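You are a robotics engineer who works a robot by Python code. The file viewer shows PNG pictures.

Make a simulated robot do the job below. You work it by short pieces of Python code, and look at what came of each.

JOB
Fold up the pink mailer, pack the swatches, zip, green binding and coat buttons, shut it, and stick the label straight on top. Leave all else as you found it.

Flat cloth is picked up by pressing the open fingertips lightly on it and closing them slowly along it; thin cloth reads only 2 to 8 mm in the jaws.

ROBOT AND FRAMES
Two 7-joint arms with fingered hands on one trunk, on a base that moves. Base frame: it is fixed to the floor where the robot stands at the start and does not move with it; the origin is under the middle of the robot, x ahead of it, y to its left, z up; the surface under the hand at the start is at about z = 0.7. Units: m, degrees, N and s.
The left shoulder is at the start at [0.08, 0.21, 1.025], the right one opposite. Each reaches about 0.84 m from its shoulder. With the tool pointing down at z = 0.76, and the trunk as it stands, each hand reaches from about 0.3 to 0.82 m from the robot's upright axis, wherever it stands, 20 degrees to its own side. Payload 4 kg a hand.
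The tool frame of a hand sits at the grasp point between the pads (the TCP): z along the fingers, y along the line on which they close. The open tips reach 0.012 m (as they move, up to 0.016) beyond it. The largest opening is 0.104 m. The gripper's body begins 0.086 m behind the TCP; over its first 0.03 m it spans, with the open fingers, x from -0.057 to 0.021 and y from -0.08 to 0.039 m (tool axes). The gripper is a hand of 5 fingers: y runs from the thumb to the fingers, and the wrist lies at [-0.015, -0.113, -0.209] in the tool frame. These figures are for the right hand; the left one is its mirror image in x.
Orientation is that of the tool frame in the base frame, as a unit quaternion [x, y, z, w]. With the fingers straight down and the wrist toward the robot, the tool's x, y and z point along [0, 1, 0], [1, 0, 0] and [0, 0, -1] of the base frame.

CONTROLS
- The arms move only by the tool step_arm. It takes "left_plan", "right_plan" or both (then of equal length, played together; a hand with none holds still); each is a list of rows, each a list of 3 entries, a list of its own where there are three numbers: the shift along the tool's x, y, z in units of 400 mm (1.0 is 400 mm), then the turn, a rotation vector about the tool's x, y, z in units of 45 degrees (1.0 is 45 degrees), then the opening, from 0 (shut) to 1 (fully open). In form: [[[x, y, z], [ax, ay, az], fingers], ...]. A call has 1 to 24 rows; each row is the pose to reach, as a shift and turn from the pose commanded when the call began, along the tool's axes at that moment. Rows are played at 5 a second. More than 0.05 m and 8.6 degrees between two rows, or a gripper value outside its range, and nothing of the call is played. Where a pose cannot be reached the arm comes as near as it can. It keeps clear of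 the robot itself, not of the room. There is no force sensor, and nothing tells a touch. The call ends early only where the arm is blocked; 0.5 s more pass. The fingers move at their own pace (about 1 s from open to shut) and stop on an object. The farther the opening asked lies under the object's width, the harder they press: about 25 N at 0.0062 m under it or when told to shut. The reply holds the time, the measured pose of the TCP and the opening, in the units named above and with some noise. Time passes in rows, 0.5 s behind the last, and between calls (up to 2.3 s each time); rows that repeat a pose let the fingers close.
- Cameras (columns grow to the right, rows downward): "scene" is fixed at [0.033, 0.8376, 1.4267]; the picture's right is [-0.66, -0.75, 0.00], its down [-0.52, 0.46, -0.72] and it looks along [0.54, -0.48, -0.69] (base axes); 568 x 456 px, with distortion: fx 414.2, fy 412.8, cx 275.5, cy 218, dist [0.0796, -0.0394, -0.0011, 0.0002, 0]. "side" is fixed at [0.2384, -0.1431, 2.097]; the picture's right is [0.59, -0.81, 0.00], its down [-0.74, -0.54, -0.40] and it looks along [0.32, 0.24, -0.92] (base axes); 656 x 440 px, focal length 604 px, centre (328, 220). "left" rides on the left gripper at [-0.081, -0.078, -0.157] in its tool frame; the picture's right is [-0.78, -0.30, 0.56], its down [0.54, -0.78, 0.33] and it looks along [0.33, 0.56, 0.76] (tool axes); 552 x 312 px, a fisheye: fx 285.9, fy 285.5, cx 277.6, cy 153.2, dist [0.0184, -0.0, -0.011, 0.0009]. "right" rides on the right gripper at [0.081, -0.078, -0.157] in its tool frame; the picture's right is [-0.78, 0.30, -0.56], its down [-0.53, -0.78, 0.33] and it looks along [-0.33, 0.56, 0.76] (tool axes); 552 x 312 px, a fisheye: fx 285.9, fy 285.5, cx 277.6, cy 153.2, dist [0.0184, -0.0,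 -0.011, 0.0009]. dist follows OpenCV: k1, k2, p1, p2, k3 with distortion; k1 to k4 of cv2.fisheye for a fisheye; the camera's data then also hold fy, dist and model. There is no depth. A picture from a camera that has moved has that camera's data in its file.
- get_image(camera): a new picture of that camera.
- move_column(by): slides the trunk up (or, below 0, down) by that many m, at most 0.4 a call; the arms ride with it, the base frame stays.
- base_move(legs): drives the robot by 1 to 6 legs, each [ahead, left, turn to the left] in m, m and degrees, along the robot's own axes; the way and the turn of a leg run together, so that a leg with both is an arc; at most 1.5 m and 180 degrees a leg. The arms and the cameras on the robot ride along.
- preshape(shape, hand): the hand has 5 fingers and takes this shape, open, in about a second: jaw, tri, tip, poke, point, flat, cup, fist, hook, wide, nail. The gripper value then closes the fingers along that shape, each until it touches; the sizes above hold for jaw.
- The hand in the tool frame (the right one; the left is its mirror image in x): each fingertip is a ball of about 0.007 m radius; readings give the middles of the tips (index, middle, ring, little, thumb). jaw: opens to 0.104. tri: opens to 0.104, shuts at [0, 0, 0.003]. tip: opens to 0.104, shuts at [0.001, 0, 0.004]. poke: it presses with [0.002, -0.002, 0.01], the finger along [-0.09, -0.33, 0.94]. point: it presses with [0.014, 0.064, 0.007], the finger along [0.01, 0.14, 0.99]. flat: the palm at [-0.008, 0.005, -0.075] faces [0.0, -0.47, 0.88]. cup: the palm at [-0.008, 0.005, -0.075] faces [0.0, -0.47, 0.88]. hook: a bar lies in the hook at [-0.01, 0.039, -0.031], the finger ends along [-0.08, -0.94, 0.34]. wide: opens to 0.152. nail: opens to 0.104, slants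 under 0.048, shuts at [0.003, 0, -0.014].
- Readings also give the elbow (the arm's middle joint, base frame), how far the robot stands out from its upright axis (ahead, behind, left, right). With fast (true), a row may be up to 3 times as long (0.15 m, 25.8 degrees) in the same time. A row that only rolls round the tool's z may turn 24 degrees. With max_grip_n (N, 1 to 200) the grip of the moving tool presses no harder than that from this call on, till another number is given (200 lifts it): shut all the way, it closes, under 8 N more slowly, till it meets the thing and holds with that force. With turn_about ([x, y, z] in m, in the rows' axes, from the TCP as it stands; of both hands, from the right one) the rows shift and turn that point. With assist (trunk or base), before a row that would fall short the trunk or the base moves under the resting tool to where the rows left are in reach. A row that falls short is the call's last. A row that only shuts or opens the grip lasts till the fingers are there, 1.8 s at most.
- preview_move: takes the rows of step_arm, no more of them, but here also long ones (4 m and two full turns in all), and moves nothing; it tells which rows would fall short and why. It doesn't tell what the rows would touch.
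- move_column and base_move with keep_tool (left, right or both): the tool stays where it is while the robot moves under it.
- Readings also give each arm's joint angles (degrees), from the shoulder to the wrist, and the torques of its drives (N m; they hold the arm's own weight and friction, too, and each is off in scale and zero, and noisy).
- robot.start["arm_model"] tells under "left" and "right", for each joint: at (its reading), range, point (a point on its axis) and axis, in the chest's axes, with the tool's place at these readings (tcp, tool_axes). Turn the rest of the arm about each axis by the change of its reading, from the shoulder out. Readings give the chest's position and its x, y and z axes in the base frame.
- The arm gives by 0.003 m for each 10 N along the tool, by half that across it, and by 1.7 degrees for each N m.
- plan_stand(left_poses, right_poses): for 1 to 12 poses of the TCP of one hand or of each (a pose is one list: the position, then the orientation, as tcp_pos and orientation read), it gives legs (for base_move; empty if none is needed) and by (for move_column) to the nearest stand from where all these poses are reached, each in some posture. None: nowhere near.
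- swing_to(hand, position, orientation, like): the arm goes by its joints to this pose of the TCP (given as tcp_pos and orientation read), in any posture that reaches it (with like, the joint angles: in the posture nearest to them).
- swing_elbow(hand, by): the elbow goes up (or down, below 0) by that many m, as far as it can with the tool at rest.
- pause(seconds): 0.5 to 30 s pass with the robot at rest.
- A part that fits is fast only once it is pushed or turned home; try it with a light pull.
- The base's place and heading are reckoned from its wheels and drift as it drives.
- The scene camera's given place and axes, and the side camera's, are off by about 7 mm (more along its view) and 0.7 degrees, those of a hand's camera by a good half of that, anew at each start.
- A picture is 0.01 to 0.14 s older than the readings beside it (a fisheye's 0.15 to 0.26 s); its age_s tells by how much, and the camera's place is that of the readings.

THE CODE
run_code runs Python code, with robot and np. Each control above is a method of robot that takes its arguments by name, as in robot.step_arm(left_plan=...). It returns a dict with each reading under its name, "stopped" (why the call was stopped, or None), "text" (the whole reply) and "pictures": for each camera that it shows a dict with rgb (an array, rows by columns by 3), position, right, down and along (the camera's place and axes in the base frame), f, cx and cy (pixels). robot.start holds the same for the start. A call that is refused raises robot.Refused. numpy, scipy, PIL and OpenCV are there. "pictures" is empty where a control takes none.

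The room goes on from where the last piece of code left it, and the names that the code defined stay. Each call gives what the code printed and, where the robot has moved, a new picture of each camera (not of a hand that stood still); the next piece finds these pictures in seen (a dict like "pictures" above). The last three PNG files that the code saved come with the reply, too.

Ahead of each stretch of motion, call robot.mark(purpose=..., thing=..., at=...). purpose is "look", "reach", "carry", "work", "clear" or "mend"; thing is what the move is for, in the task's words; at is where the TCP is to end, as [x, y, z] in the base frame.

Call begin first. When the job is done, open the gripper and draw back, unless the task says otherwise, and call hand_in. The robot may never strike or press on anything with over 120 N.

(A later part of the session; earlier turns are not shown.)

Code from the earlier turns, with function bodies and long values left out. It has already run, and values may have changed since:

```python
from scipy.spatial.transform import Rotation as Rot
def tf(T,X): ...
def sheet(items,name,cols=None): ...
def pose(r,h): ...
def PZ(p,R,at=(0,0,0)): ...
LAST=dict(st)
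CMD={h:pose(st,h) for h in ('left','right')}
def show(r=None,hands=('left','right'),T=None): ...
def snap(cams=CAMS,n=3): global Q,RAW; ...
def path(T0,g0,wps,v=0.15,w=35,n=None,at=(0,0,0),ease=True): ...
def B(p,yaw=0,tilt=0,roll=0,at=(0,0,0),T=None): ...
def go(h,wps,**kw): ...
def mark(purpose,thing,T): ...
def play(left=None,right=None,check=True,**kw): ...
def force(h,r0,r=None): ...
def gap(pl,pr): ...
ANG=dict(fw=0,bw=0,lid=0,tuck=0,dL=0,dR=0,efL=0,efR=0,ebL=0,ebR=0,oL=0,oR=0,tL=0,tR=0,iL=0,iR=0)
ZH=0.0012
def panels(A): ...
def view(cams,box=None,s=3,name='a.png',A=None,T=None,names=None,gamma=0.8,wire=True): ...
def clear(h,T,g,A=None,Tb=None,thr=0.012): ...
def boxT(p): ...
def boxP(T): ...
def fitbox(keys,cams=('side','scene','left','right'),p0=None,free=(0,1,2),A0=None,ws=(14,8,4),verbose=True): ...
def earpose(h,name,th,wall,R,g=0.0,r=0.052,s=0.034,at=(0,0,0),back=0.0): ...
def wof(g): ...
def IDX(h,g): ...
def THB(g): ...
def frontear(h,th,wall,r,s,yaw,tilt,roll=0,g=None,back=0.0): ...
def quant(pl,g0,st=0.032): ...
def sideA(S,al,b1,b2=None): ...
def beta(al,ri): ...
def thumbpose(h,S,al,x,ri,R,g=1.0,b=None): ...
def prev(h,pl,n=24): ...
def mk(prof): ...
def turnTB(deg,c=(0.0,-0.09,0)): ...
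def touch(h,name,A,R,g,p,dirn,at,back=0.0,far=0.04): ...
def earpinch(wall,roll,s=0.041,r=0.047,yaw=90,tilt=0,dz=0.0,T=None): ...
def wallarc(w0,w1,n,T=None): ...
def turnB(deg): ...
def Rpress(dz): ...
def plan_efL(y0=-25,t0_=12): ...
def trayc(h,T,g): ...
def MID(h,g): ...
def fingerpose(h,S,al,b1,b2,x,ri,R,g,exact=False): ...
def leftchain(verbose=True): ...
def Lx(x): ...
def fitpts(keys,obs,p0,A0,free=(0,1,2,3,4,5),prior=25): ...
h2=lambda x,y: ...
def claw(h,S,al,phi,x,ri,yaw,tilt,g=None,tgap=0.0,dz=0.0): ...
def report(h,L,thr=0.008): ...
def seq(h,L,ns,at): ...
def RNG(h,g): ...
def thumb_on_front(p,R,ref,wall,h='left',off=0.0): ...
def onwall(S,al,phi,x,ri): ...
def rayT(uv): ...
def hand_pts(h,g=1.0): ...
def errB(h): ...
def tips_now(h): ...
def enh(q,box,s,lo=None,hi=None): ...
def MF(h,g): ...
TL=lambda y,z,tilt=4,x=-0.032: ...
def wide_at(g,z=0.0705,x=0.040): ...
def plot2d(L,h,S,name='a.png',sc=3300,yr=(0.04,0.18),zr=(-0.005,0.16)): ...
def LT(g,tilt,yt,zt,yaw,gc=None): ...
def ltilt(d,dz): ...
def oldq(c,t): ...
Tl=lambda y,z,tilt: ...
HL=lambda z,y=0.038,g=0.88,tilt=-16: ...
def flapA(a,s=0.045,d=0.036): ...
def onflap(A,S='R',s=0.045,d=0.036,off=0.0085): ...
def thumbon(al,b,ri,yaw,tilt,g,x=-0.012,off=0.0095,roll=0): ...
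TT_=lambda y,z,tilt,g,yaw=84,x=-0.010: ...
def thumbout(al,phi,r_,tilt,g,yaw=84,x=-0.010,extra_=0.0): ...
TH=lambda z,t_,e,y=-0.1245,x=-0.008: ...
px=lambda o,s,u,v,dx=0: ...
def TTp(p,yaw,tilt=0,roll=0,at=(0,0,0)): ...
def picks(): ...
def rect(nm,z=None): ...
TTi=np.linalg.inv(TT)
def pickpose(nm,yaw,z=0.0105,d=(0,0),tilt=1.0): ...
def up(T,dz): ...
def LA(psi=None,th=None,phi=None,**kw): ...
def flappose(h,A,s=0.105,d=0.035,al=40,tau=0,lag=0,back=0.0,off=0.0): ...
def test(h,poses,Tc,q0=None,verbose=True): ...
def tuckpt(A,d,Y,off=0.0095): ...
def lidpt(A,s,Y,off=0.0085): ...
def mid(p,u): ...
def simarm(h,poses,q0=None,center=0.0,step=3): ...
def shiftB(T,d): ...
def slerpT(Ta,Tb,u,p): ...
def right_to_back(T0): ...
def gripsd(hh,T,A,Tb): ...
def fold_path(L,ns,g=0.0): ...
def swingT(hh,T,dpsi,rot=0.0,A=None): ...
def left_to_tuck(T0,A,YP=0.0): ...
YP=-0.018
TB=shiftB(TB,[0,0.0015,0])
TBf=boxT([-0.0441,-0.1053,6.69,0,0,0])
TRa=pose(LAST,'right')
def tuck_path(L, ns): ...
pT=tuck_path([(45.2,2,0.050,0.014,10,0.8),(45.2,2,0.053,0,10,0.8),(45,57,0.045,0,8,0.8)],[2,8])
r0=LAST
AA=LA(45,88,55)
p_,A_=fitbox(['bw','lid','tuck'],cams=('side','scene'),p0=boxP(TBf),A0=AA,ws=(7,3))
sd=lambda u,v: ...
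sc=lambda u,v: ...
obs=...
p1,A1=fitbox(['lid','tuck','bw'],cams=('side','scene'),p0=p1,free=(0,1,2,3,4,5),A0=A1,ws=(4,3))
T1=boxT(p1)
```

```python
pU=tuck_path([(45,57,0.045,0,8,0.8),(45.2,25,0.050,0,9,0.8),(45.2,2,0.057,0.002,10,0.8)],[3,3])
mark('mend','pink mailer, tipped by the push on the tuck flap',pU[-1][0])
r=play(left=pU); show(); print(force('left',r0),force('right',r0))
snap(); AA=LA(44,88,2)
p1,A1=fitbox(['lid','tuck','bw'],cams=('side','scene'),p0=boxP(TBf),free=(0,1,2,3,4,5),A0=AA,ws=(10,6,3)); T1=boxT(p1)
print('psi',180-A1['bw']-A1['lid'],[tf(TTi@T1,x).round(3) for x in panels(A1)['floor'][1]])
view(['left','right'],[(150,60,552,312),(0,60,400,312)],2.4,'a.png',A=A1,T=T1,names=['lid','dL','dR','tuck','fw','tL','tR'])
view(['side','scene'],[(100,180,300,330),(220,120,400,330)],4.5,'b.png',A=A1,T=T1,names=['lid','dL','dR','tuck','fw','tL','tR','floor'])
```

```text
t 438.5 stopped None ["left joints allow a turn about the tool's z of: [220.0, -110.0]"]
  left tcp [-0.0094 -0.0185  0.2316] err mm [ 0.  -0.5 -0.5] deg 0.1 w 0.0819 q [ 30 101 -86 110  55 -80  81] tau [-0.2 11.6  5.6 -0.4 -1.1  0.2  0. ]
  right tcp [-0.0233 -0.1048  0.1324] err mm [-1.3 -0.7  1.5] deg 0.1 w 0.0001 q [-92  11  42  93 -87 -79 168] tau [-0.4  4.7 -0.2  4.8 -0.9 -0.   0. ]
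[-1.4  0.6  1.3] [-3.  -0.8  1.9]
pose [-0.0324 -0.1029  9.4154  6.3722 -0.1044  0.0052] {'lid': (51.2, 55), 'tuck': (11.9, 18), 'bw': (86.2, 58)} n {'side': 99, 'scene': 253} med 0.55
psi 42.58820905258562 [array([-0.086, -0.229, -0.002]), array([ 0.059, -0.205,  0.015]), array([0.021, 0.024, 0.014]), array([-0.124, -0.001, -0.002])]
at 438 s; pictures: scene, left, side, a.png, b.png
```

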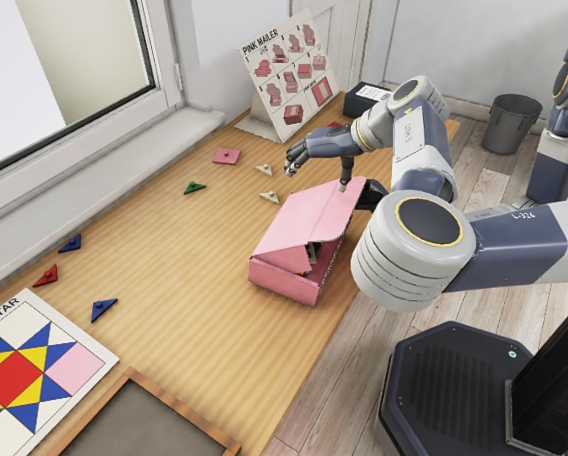

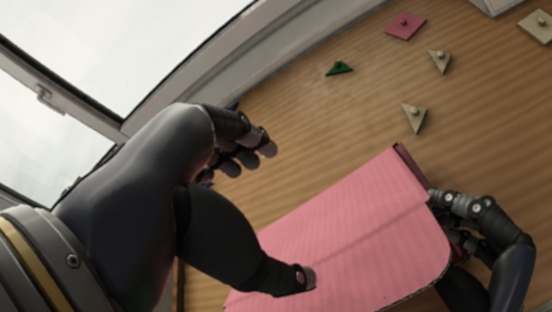

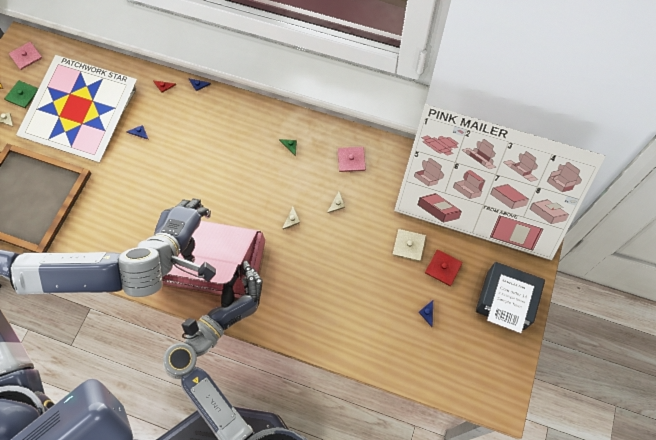

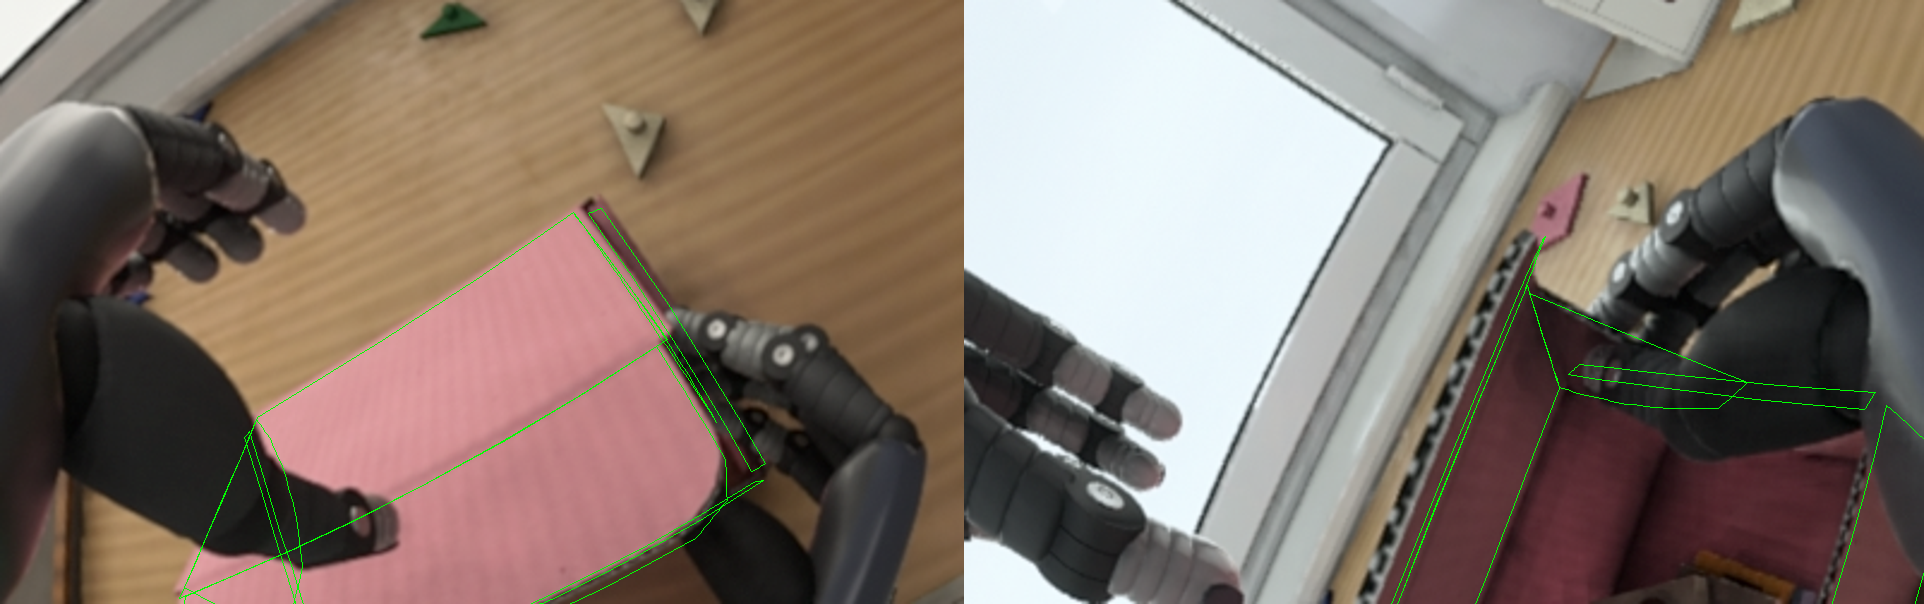

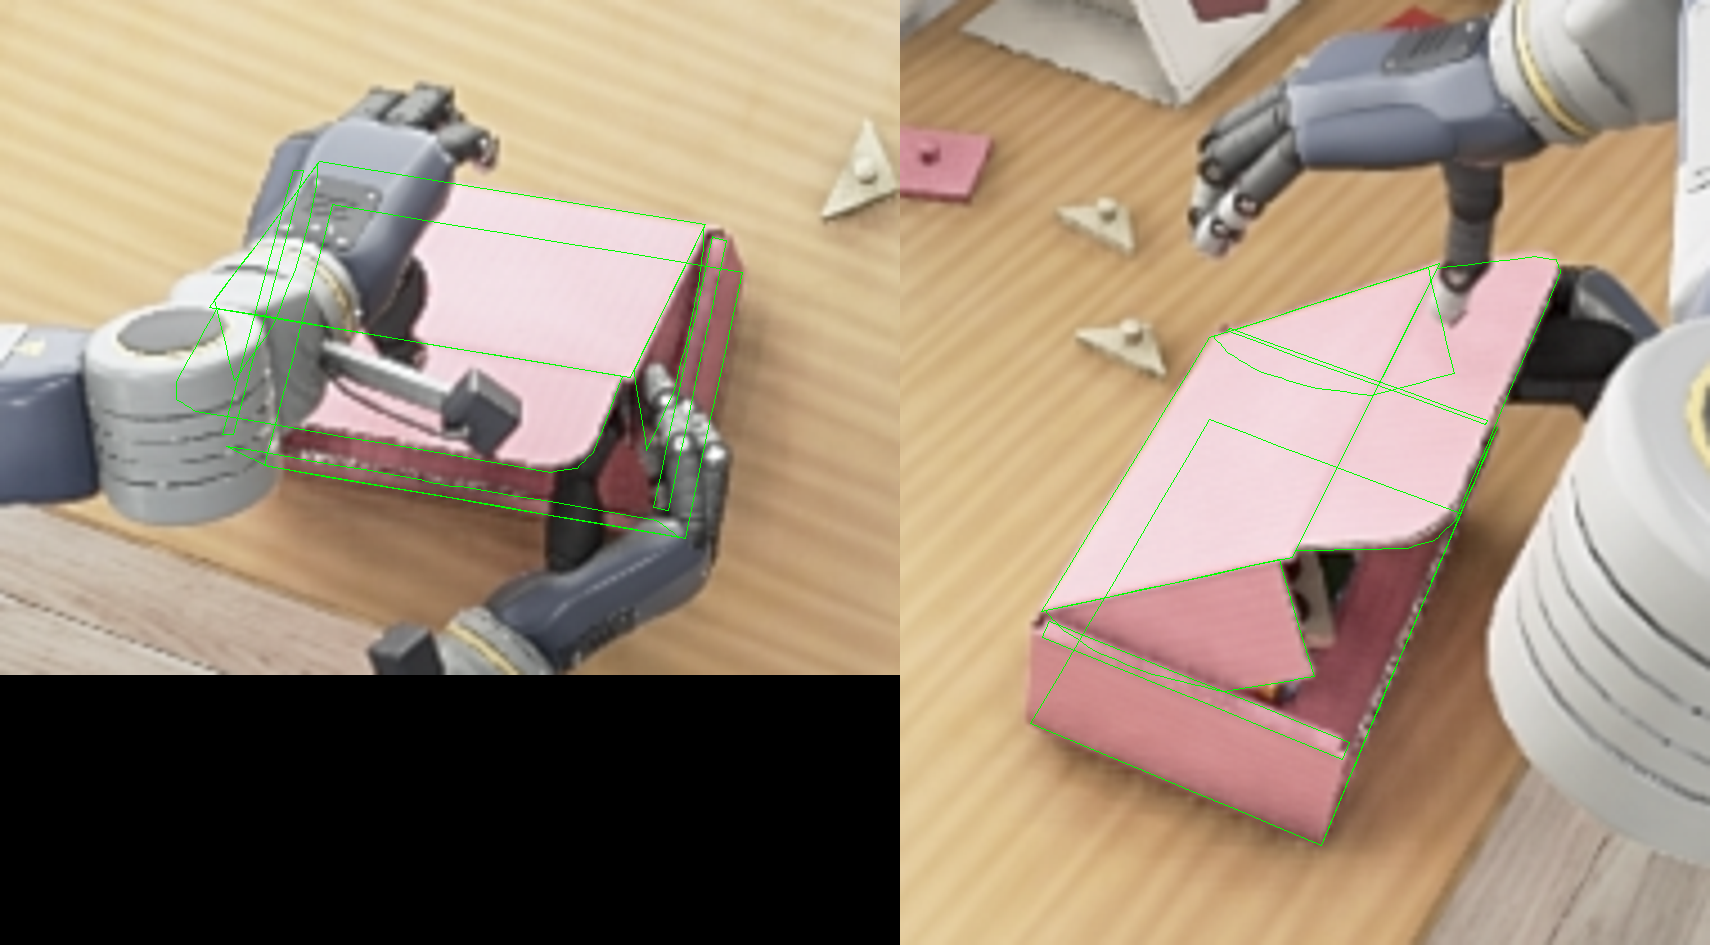

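```python
OFF=np.array([0.0023,-0.0027])
Tt1=boxT(p1+np.r_[OFF,0,0,0,0]); Pf=tf(Tt1,[-0.0742,0,0]); axf=Tt1[:3,1]
def rotabout(T,P,ax,deg):
    R=Rot.from_rotvec(np.array(ax)*np.radians(deg)).as_matrix(); T2=T.copy(); T2[:3,:3]=R@T[:3,:3]; T2[:3,3]=P+R@(T[:3,3]-P); return T2
Tfl=rotabout(Tt1,Pf,axf,6.4); print(boxP(Tfl).round(4),(TTi@Tfl)[:3,2].round(3),(TTi@Tfl)[2,3])
TB=boxT(boxP(Tfl)); TBi=np.linalg.inv(TB); TBf=boxT(boxP(Tfl)-np.r_[OFF,0,0,0,0]); ANG.update(bw=86.5); ANG.update(LA(42.6,88,12))
pR=[(rotabout(CMD['right'],Pf,axf,a),0.0) for a in (2.2,4.6,6.8)]
pR[-1]=(shiftB(pR[-1][0],[0,0,-0.0015]),0.0)
YP=-0.015
Th=B(tuckpt(LA(42.6,88,12),0.056,YP,0.009+0.003),0,10,at=THB(0.8))
pL=go('left',[(Th,0.8)],n=3,ease=False)
print(tf(TBi,CMD['left'][:3,3]).round(4),tf(TBi,Th[:3,3]).round(4),prev('right',pR),prev('left',pL))
mark('mend','pink mailer, rocked back flat',pR[-1][0])
r=play(left=pL,right=pR); show()
snap(); AA=dict(ANG)
p1,A1=fitbox(['lid','tuck','bw'],cams=('side','scene'),p0=boxP(TBf),free=(0,1,2,3,4,5),A0=AA,ws=(8,5,3)); T1=boxT(p1)
print('psi',180-A1['bw']-A1['lid'],[tf(TTi@T1,x).round(3) for x in panels(A1)['floor'][1]])
view(['left','right'],[(150,60,552,312),(0,60,400,312)],2.4,'a.png',A=AA,names=['lid','dL','dR','tuck','fw','tL','tR'])
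view(['side','scene'],[(100,180,300,330),(220,120,400,330)],4.5,'b.png',A=A1,T=T1,names=['lid','dL','dR','tuck','fw','tL','tR','floor'])
```

```text
[-0.0296 -0.1055  9.4154  0.      0.      0.    ] [0.    0.002 1.   ] -0.003067790141830007
[-0.0229 -0.018   0.2321] [-0.0214 -0.015   0.2191] every row is in reach every row is in reach
t 439.6 stopped None ["left joints allow a turn about the tool's z of: [220.0, -110.0]", "right joints allow a turn about the tool's z of: [210.0, -200.0]"]
  left tcp [-0.021  -0.0152  0.2205] err mm [ 0.5 -0.2  1.4] deg 0.3 w 0.0819 q [ 29 100 -88 110  52 -81  84] tau [ 0.1 10.8  4.9 -0.  -1.2  0.3  0. ]
  right tcp [-0.0267 -0.1042  0.1258] err mm [-2.7 -0.9  1.4] deg 0.4 w 0.0001 q [-89  15  44  94 -82 -77 159] tau [ 0.3  5.  -0.1  3.7 -0.6  0.3 -0. ]
pose [-0.0308 -0.1027 10.1543  0.537   0.4197 -0.0013] {'lid': (52.2, 56), 'tuck': (15.4, 9), 'bw': (86.3, 58)} n {'side': 110, 'scene': 234} med 0.56
psi 41.45622224291749 [array([-0.083, -0.23 , -0.002]), array([ 0.063, -0.204, -0.   ]), array([0.022, 0.024, 0.001]), array([-0.124, -0.002,  0.   ])]
at 440 s; pictures: scene, right, left, side, a.png, b.png
```

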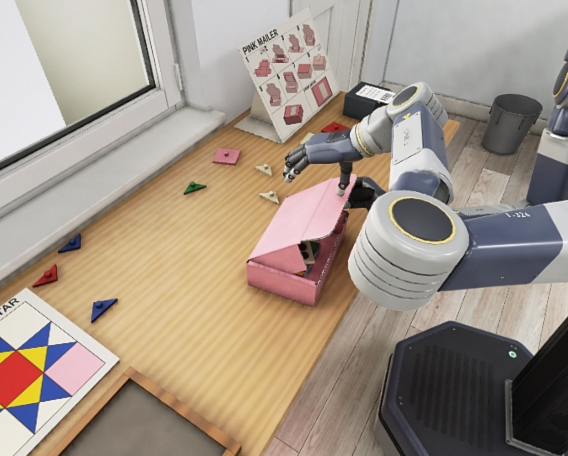

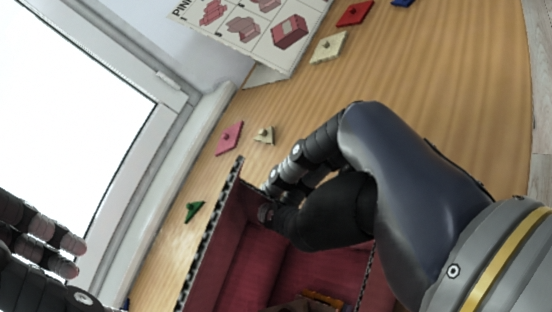

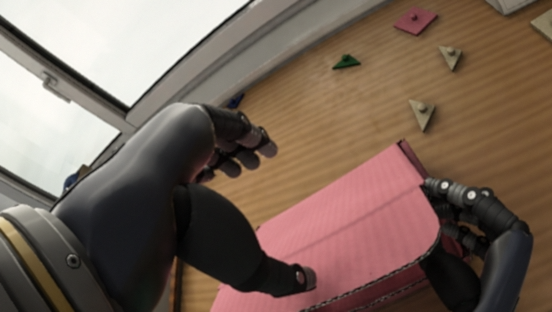

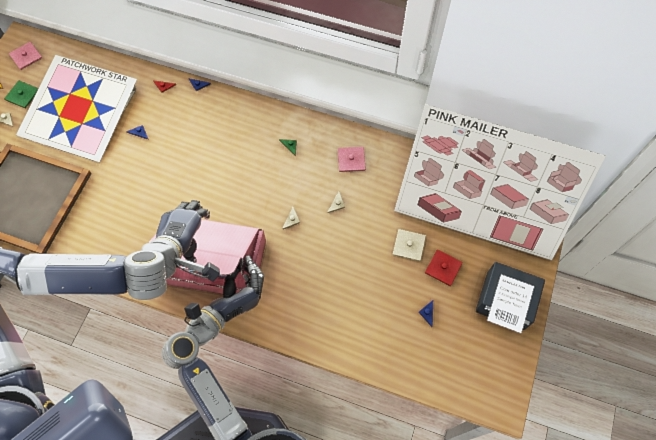

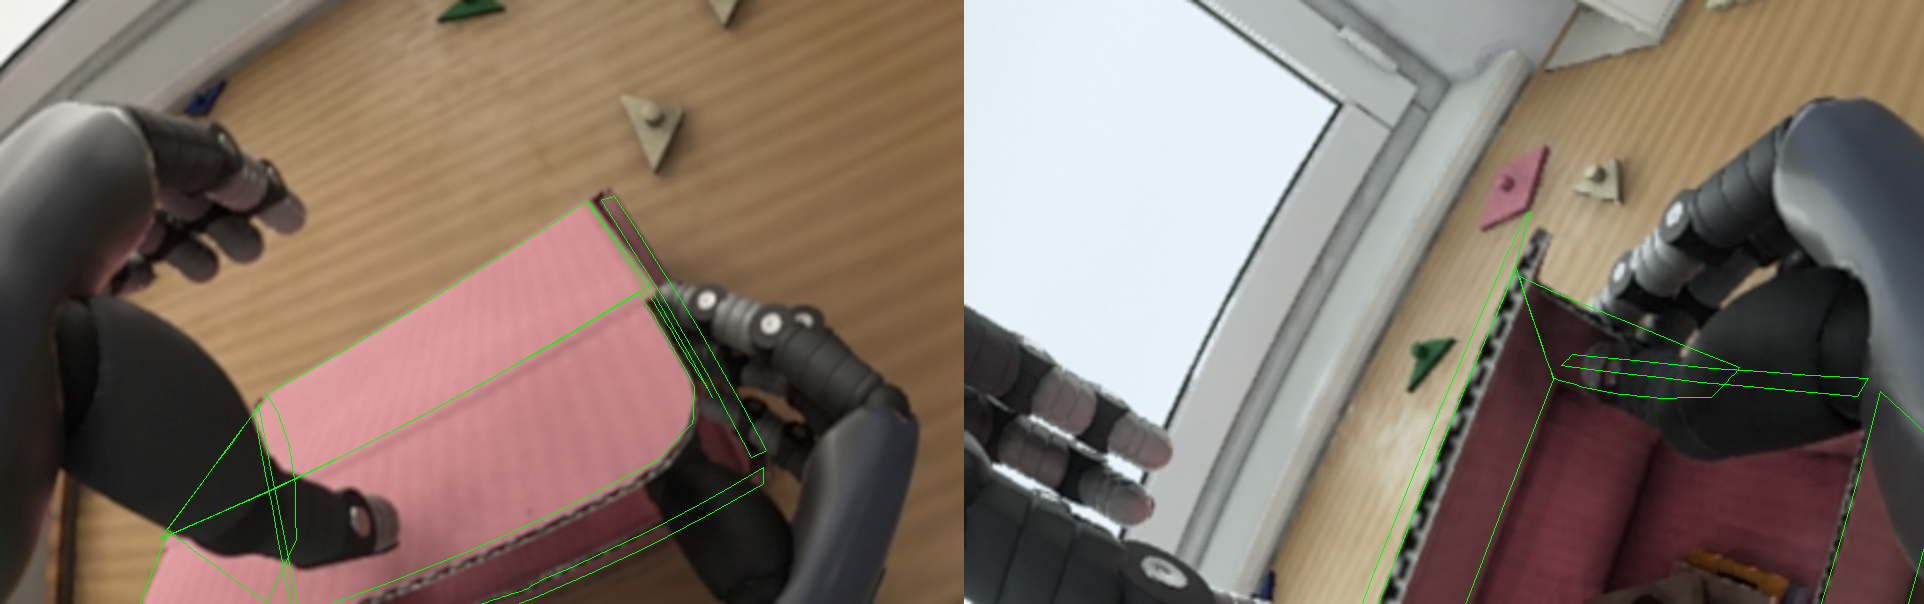

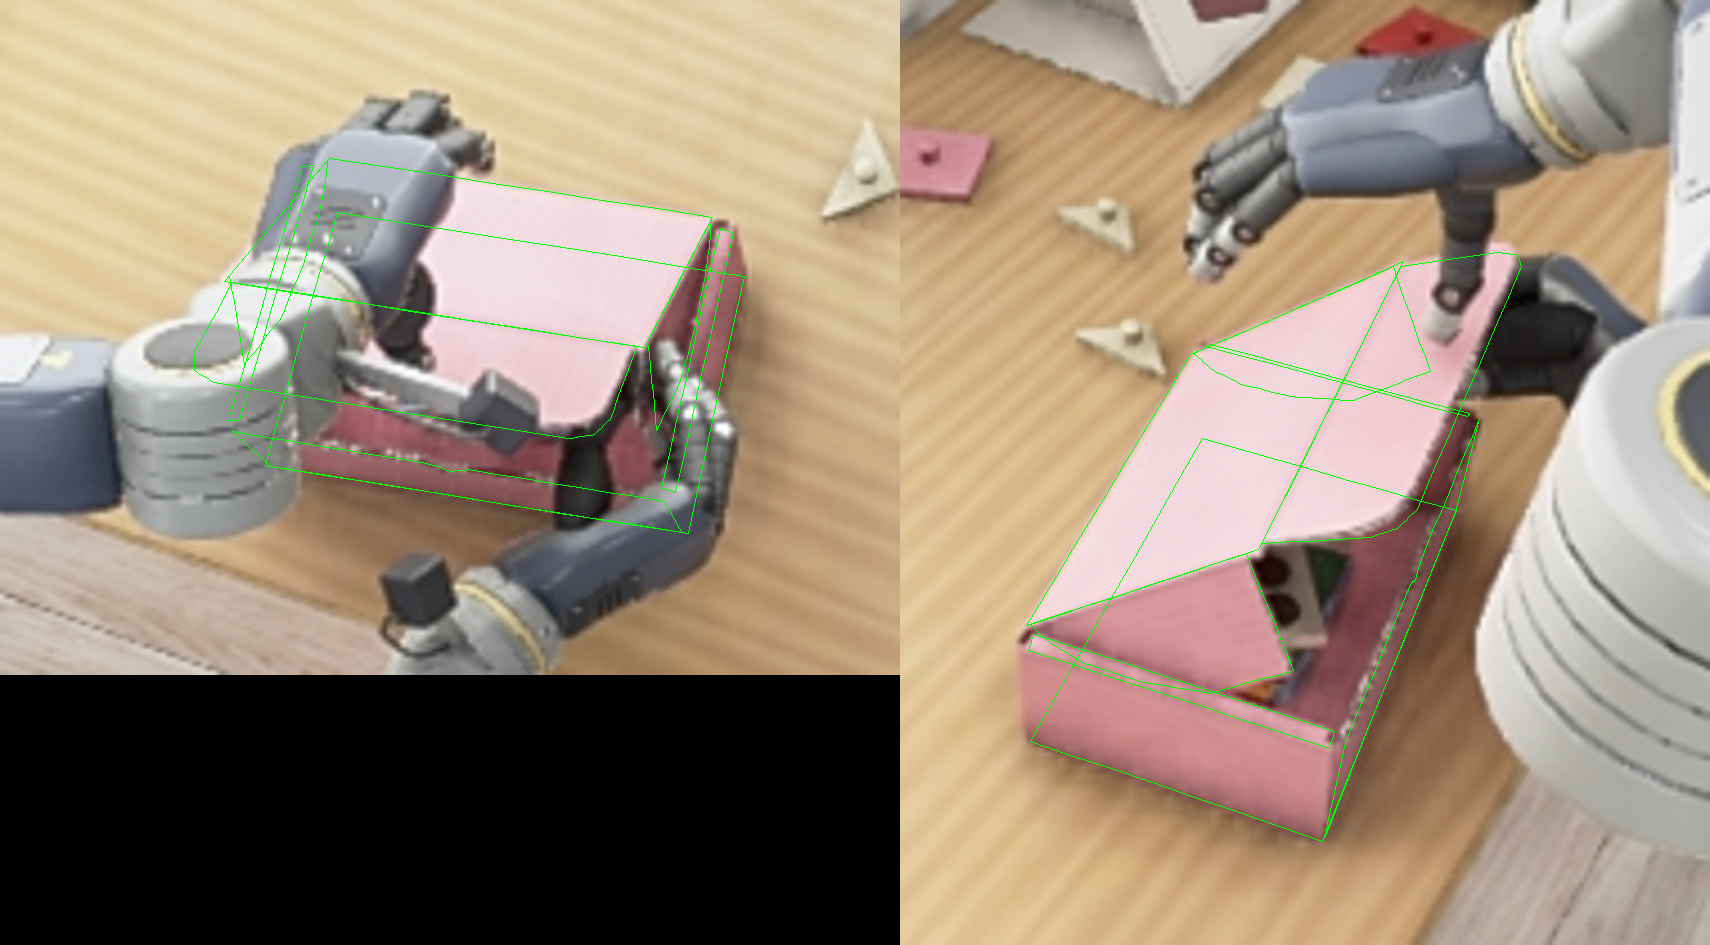

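```python
TBf=boxT([-0.0312,-0.1027,10.1,0,0,0]); TB=boxT(boxP(TBf)+np.r_[OFF,0,0,0,0]); TBi=np.linalg.inv(TB); ANG.update(bw=86.4); ANG.update(LA(41.8,88,10))
def right_to_back(T0,Tk_):
    Tb1=T0.copy(); Tb1[:3,3]-=T0[:3,2]*0.03; p1=tf(TBi,Tb1[:3,3])+[0,-0.003,0.004]
    Tm=B((0.03,-0.215,0.13),0,15)
    return [(slerpT(T0,Tm,0.02,p1),0.25),(slerpT(T0,Tm,0.25,p1+[0,-0.06,0.008]),0.3),(Tm,0.55),(B((0.115,-0.125,0.10),55,5,-5),0.8),(shiftB(Tk_,[0.02,-0.015,0.012]),0.8),(shiftB(Tk_,[0.004,0,0]),0.8)]
for rl in (3,0,-4):
    Tbk=B((0.092,-0.015,0.050),87,0,rl)
    WR=right_to_back(CMD['right'],Tbk); pR=quant(path(CMD['right'],0.25,WR,v=0.18,w=43),0.25)
    print(rl,len(pR),gap([(CMD['left'],0.8)],pR),prev('right',pR),clear('right',Tbk,0.8,ANG,TB,0.03))
Tbk=B((0.092,-0.015,0.050),87,0,0)
WR=right_to_back(CMD['right'],Tbk); pR=quant(path(CMD['right'],0.25,WR,v=0.18,w=43),0.25)
for T,gg in pR: print(tf(TBi,T[:3,3]).round(3),round(gg,2),clear('right',T,gg,ANG,TB,0.018),gap([(CMD['left'],0.8)],[(T,gg)])[0])
```

```text
3 29 (np.float64(0.034), 9, 15, 15) every row is in reach {'bw': (0, '0-7'), 'lid': (0, '0-7')}
0 29 (np.float64(0.034), 9, 15, 15) every row is in reach {'bw': (-1, '0-7'), 'lid': (-1, '0-7')}
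-4 29 (np.float64(0.034), 9, 15, 15) every row is in reach {'bw': (-3, '0-7'), 'lid': (-3, '0-7'), 'tuck': (19, '15'), 'dR': (22, '15')}
[-0.051 -0.108  0.133] 0.25 {'fw': (17, '3'), 'dR': (11, '2'), 'efR': (18, '3'), 'oR': (15, '3'), 'tR': (15, '3'), 'iR': (16, '3')} 0.076
[-0.058 -0.121  0.137] 0.25 {'dR': (15, '4')} 0.073
[-0.061 -0.139  0.14 ] 0.25 {} 0.066
[-0.061 -0.157  0.142] 0.28 {} 0.061
[-0.057 -0.169  0.143] 0.28 {} 0.056
[-0.05  -0.174  0.143] 0.28 {} 0.05
[-0.043 -0.178  0.143] 0.34 {} 0.044
[-0.034 -0.182  0.142] 0.34 {} 0.039
[-0.026 -0.187  0.141] 0.38 {} 0.036
[-0.016 -0.191  0.14 ] 0.38 {} 0.034
[-0.007 -0.196  0.139] 0.43 {} 0.035
[ 0.002 -0.201  0.137] 0.43 {} 0.037
[ 0.011 -0.206  0.135] 0.48 {} 0.041
[ 0.02  -0.21   0.133] 0.48 {} 0.046
[ 0.027 -0.214  0.131] 0.54 {} 0.052
[ 0.034 -0.215  0.129] 0.57 {} 0.058
[ 0.045 -0.21   0.126] 0.61 {} 0.065
[ 0.058 -0.2    0.122] 0.64 {} 0.073
[ 0.072 -0.185  0.118] 0.68 {} 0.08
[ 0.086 -0.168  0.113] 0.71 {} 0.089
[ 0.099 -0.151  0.108] 0.75 {} 0.095
[ 0.11  -0.135  0.103] 0.8 {} 0.095
[ 0.117 -0.12   0.098] 0.8 {} 0.093
[ 0.122 -0.102  0.092] 0.8 {} 0.088
[ 0.123 -0.082  0.086] 0.8 {} 0.079
[ 0.122 -0.062  0.078] 0.8 {} 0.07
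[ 0.118 -0.044  0.07 ] 0.8 {} 0.062
[ 0.112 -0.029  0.062] 0.8 {} 0.056
[ 0.096 -0.015  0.05 ] 0.8 {'bw': (3, '0-7'), 'lid': (3, '0-7')} 0.044
at 440 s; pictures: scene, side
```

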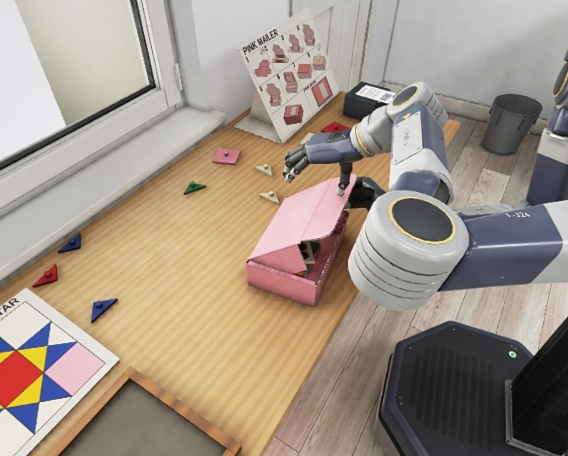

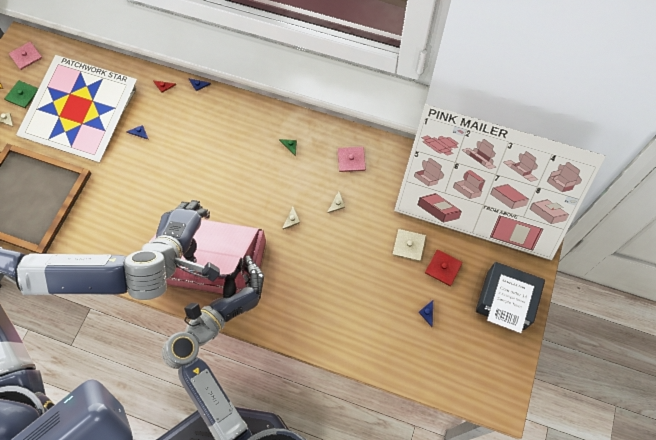

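```python
mark('clear','right dust flap of the pink mailer',pR[3][0])
r=play(right=[(CMD['right'],0.25)]+pR[:3])
snap(('side','scene')); p1,A1=fitbox(['lid','tuck','bw'],cams=('side','scene'),p0=boxP(TBf),A0=ANG,ws=(8,5,3)); psi=180-A1['bw']-A1['lid']; print('psi',psi)
if psi<50:
    mark('reach','back wall of the pink mailer, to brace it',Tbk)
    r=play(right=pR[3:-1]); show()
snap()
p1,A1=fitbox(['lid','tuck','bw'],cams=('side','scene'),p0=boxP(TBf),A0=ANG,ws=(8,5,3)); print('psi',180-A1['bw']-A1['lid']); T1=boxT(p1); T1h=boxT(p1+np.r_[OFF,0,0,0,0])
view(['left','right'],[(150,60,552,312),(0,60,400,312)],2.4,'a.png',A=A1,T=T1h,names=['lid','dL','dR','tuck','fw','tL','tR'])
view(['side','scene'],[(100,180,300,330),(220,120,400,330)],4.5,'b.png',A=A1,T=T1,names=['lid','dL','dR','tuck','fw','tL','tR','floor'])
```

```text
pose [-0.0308 -0.1022 10.0522  0.      0.      0.    ] {'lid': (51.1, 55), 'tuck': (10.5, 16), 'bw': (86.9, 57)} n {'side': 146, 'scene': 245} med 0.56
psi 41.96029724311534
t 448.9 stopped None ["right joints allow a turn about the tool's z of: [60.0, 0.0]"]
  left tcp [-0.0209 -0.0156  0.2197] err mm [ 1.5 -0.8  0.6] deg 0.1 w 0.0802 q [ 29  99 -89 110  52 -81  84] tau [-0.4 10.9  5.1  0.  -1.1  0.2  0. ]
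  right tcp [ 0.1096 -0.0291  0.0622] err mm [-2.   0.3  0.6] deg 0.2 w 0.0854 q [-18  72  28  18  10 -81 -81] tau [-0.2 18.2  0.5  4.6  0.8  0.1  0. ]
pose [-0.0312 -0.1014  9.9202  0.      0.      0.    ] {'lid': (50.1, 50), 'tuck': (11.3, 19), 'bw': (87.3, 43)} n {'side': 58, 'scene': 248} med 0.51
psi 42.55190195212461
at 449 s; pictures: scene, right, side, a.png, b.png
```

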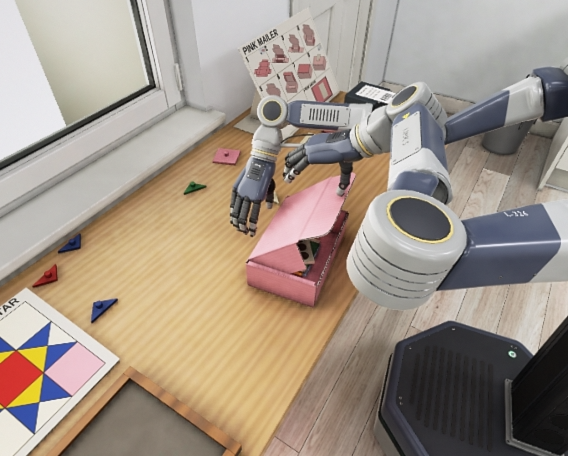

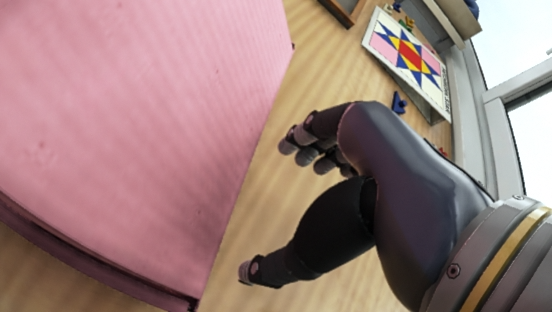

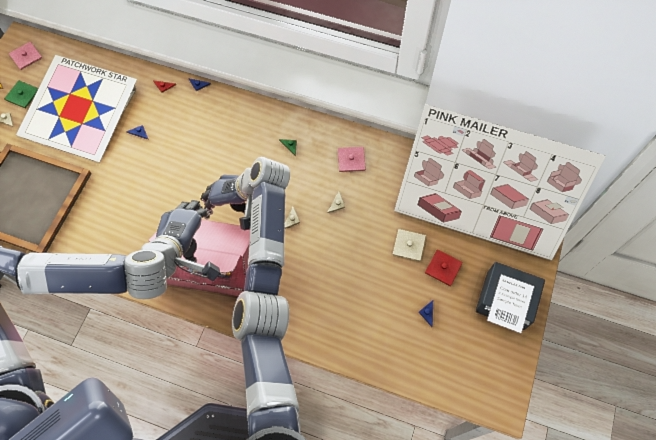

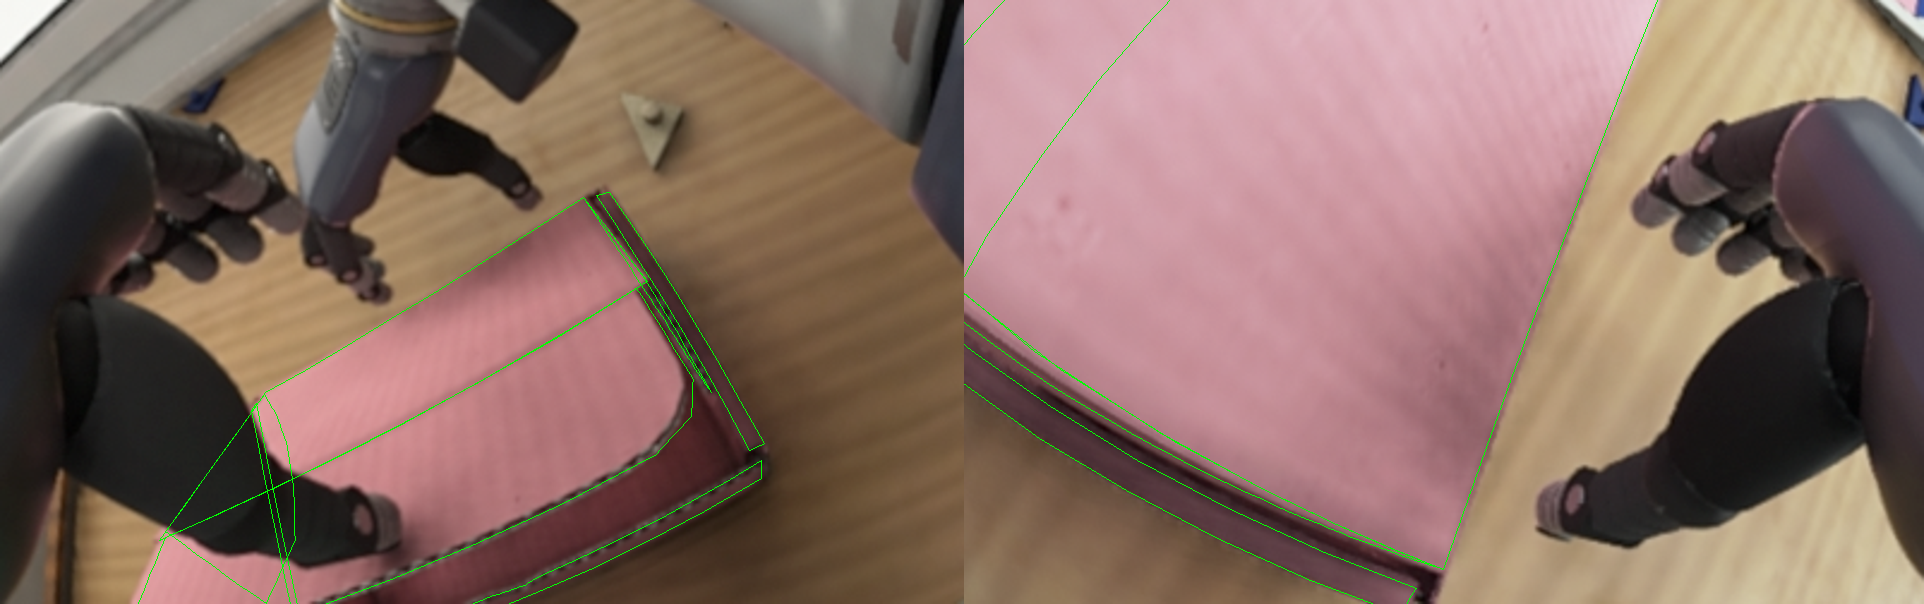

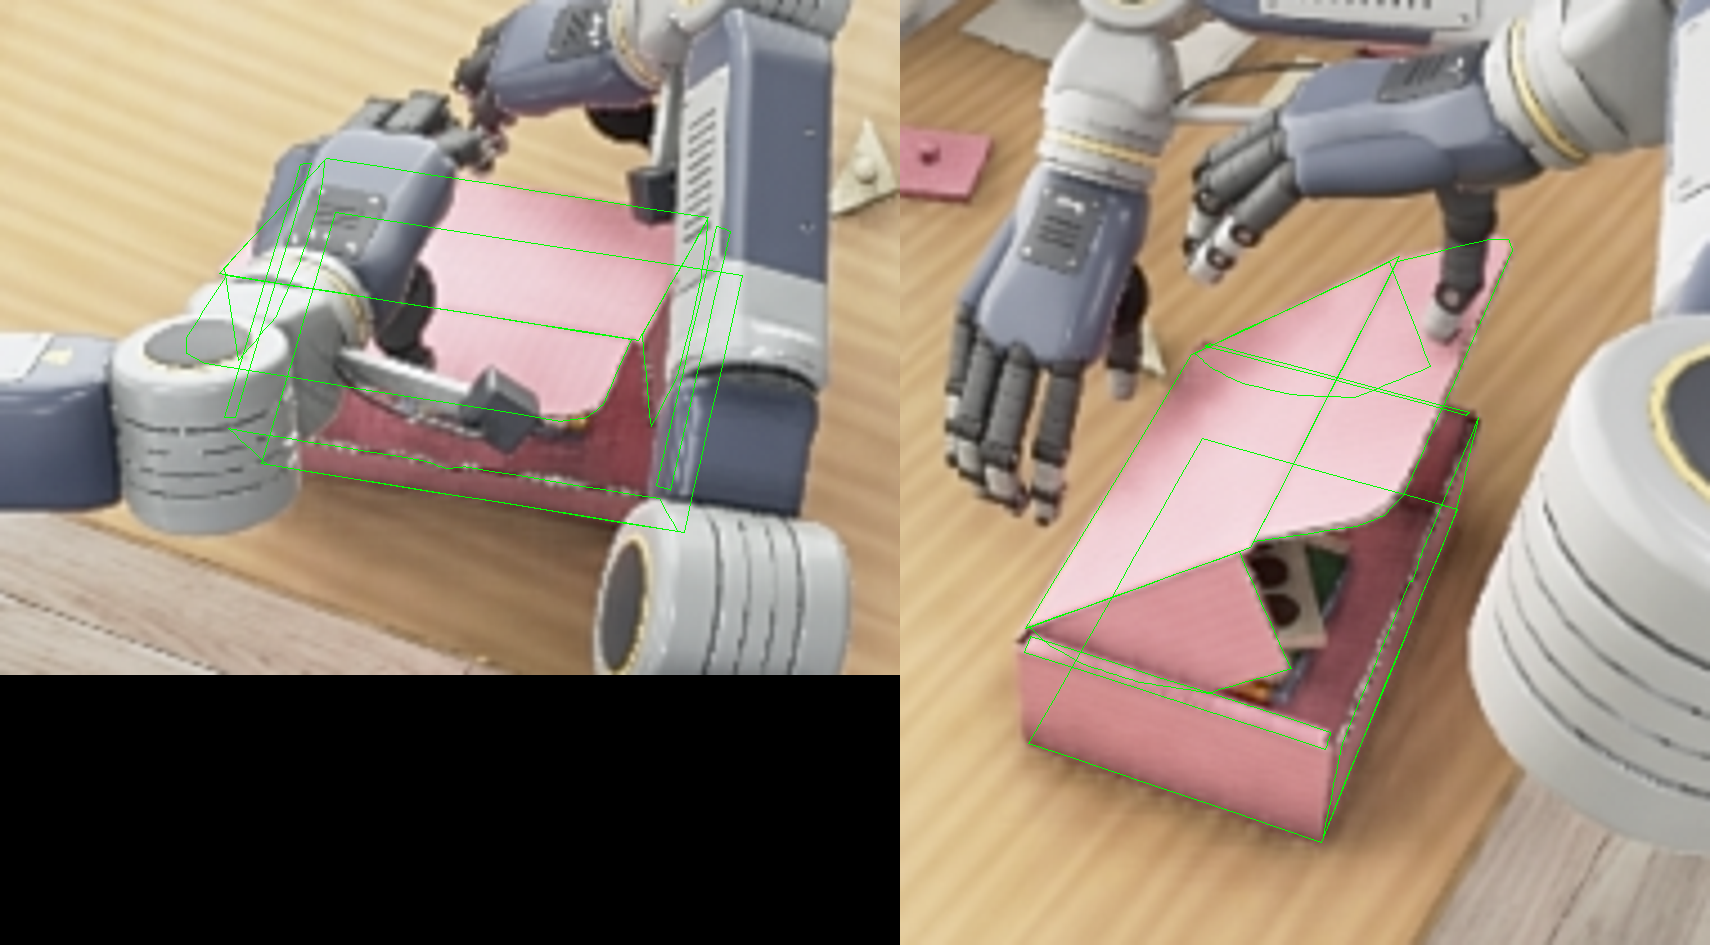

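```python
TBf=boxT(p1); TB=T1h.copy(); TBi=np.linalg.inv(TB); ANG.update(bw=87.0); ANG.update(LA(42.5,88,11))
def ontuck(T,g,A,Tb):
    M=panels(A)['tuck'][0]; x=tf(np.linalg.inv(Tb@M),tf(T,THB(g))); return np.array([x[0]-0.2895,x[1],ZH-x[2]-0.009]).round(4)
print(ontuck(pose(LAST,'left'),0.8,ANG,TB))
Tbk=B((0.0915,-0.015,0.050),87,0,0)
pR=go('right',[(Tbk,0.8)],n=3)
mark('reach','back wall of the pink mailer, to brace it',Tbk)
r=play(right=pR); r0=LAST
YP=-0.016
pT=tuck_path([(42.5,11,0.057,0.003,10,0.8),(42.5,11,0.057,0,10,0.8),(42,35,0.0525,0,10,0.8),(41,62,0.048,-0.001,8,0.8)],[1,4,4])
mark('work','tuck flap of the pink mailer',pT[-1][0])
r=play(left=pT); show(); print(force('left',r0),force('right',r0))
snap(); AA=LA(39,88,55)
p1,A1=fitbox(['lid','tuck','bw'],cams=('side','scene'),p0=boxP(TBf),A0=AA,ws=(10,6,3)); print('psi',180-A1['bw']-A1['lid']); T1=boxT(p1); T1h=boxT(p1+np.r_[OFF,0,0,0,0])
view(['left','right'],[(150,60,552,312),(0,60,400,312)],2.4,'a.png',A=A1,T=T1h,names=['lid','dL','dR','tuck','fw','tL','tR'])
view(['side','scene'],[(100,180,300,330),(220,120,400,330)],4.5,'b.png',A=A1,T=T1,names=['lid','dL','dR','tuck','fw','tL','tR','floor'])
```

```text
[ 0.0556 -0.0164  0.0033]
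t 452.3 stopped None ["left joints allow a turn about the tool's z of: [220.0, -110.0]"]
  left tcp [-0.0285 -0.0176  0.166 ] err mm [ 1.5 -1.6  0.1] deg 0.2 w 0.0799 q [ 28  95 -96 110  47 -79  89] tau [-0.3 11.3  4.9  0.8 -1.1  0.1  0.1]
  right tcp [ 0.091  -0.0165  0.0511] err mm [-0.5 -1.5  1.1] deg 0.2 w 0.0839 q [-22  67  28  28  10 -83 -79] tau [-0.4 17.5  0.2  4.9  0.8  0.   0. ]
[-1.6  0.7  1.8] [0.5 0.1 0.3]
pose [-0.033  -0.1011 10.0391  0.      0.      0.    ] {'lid': (65.2, 35), 'tuck': (18.9, 29), 'bw': (86.7, 33)} n {'side': 107, 'scene': 150} med 0.49
psi 28.116049762671793
at 452 s; pictures: scene, right, left, side, a.png, b.png
```

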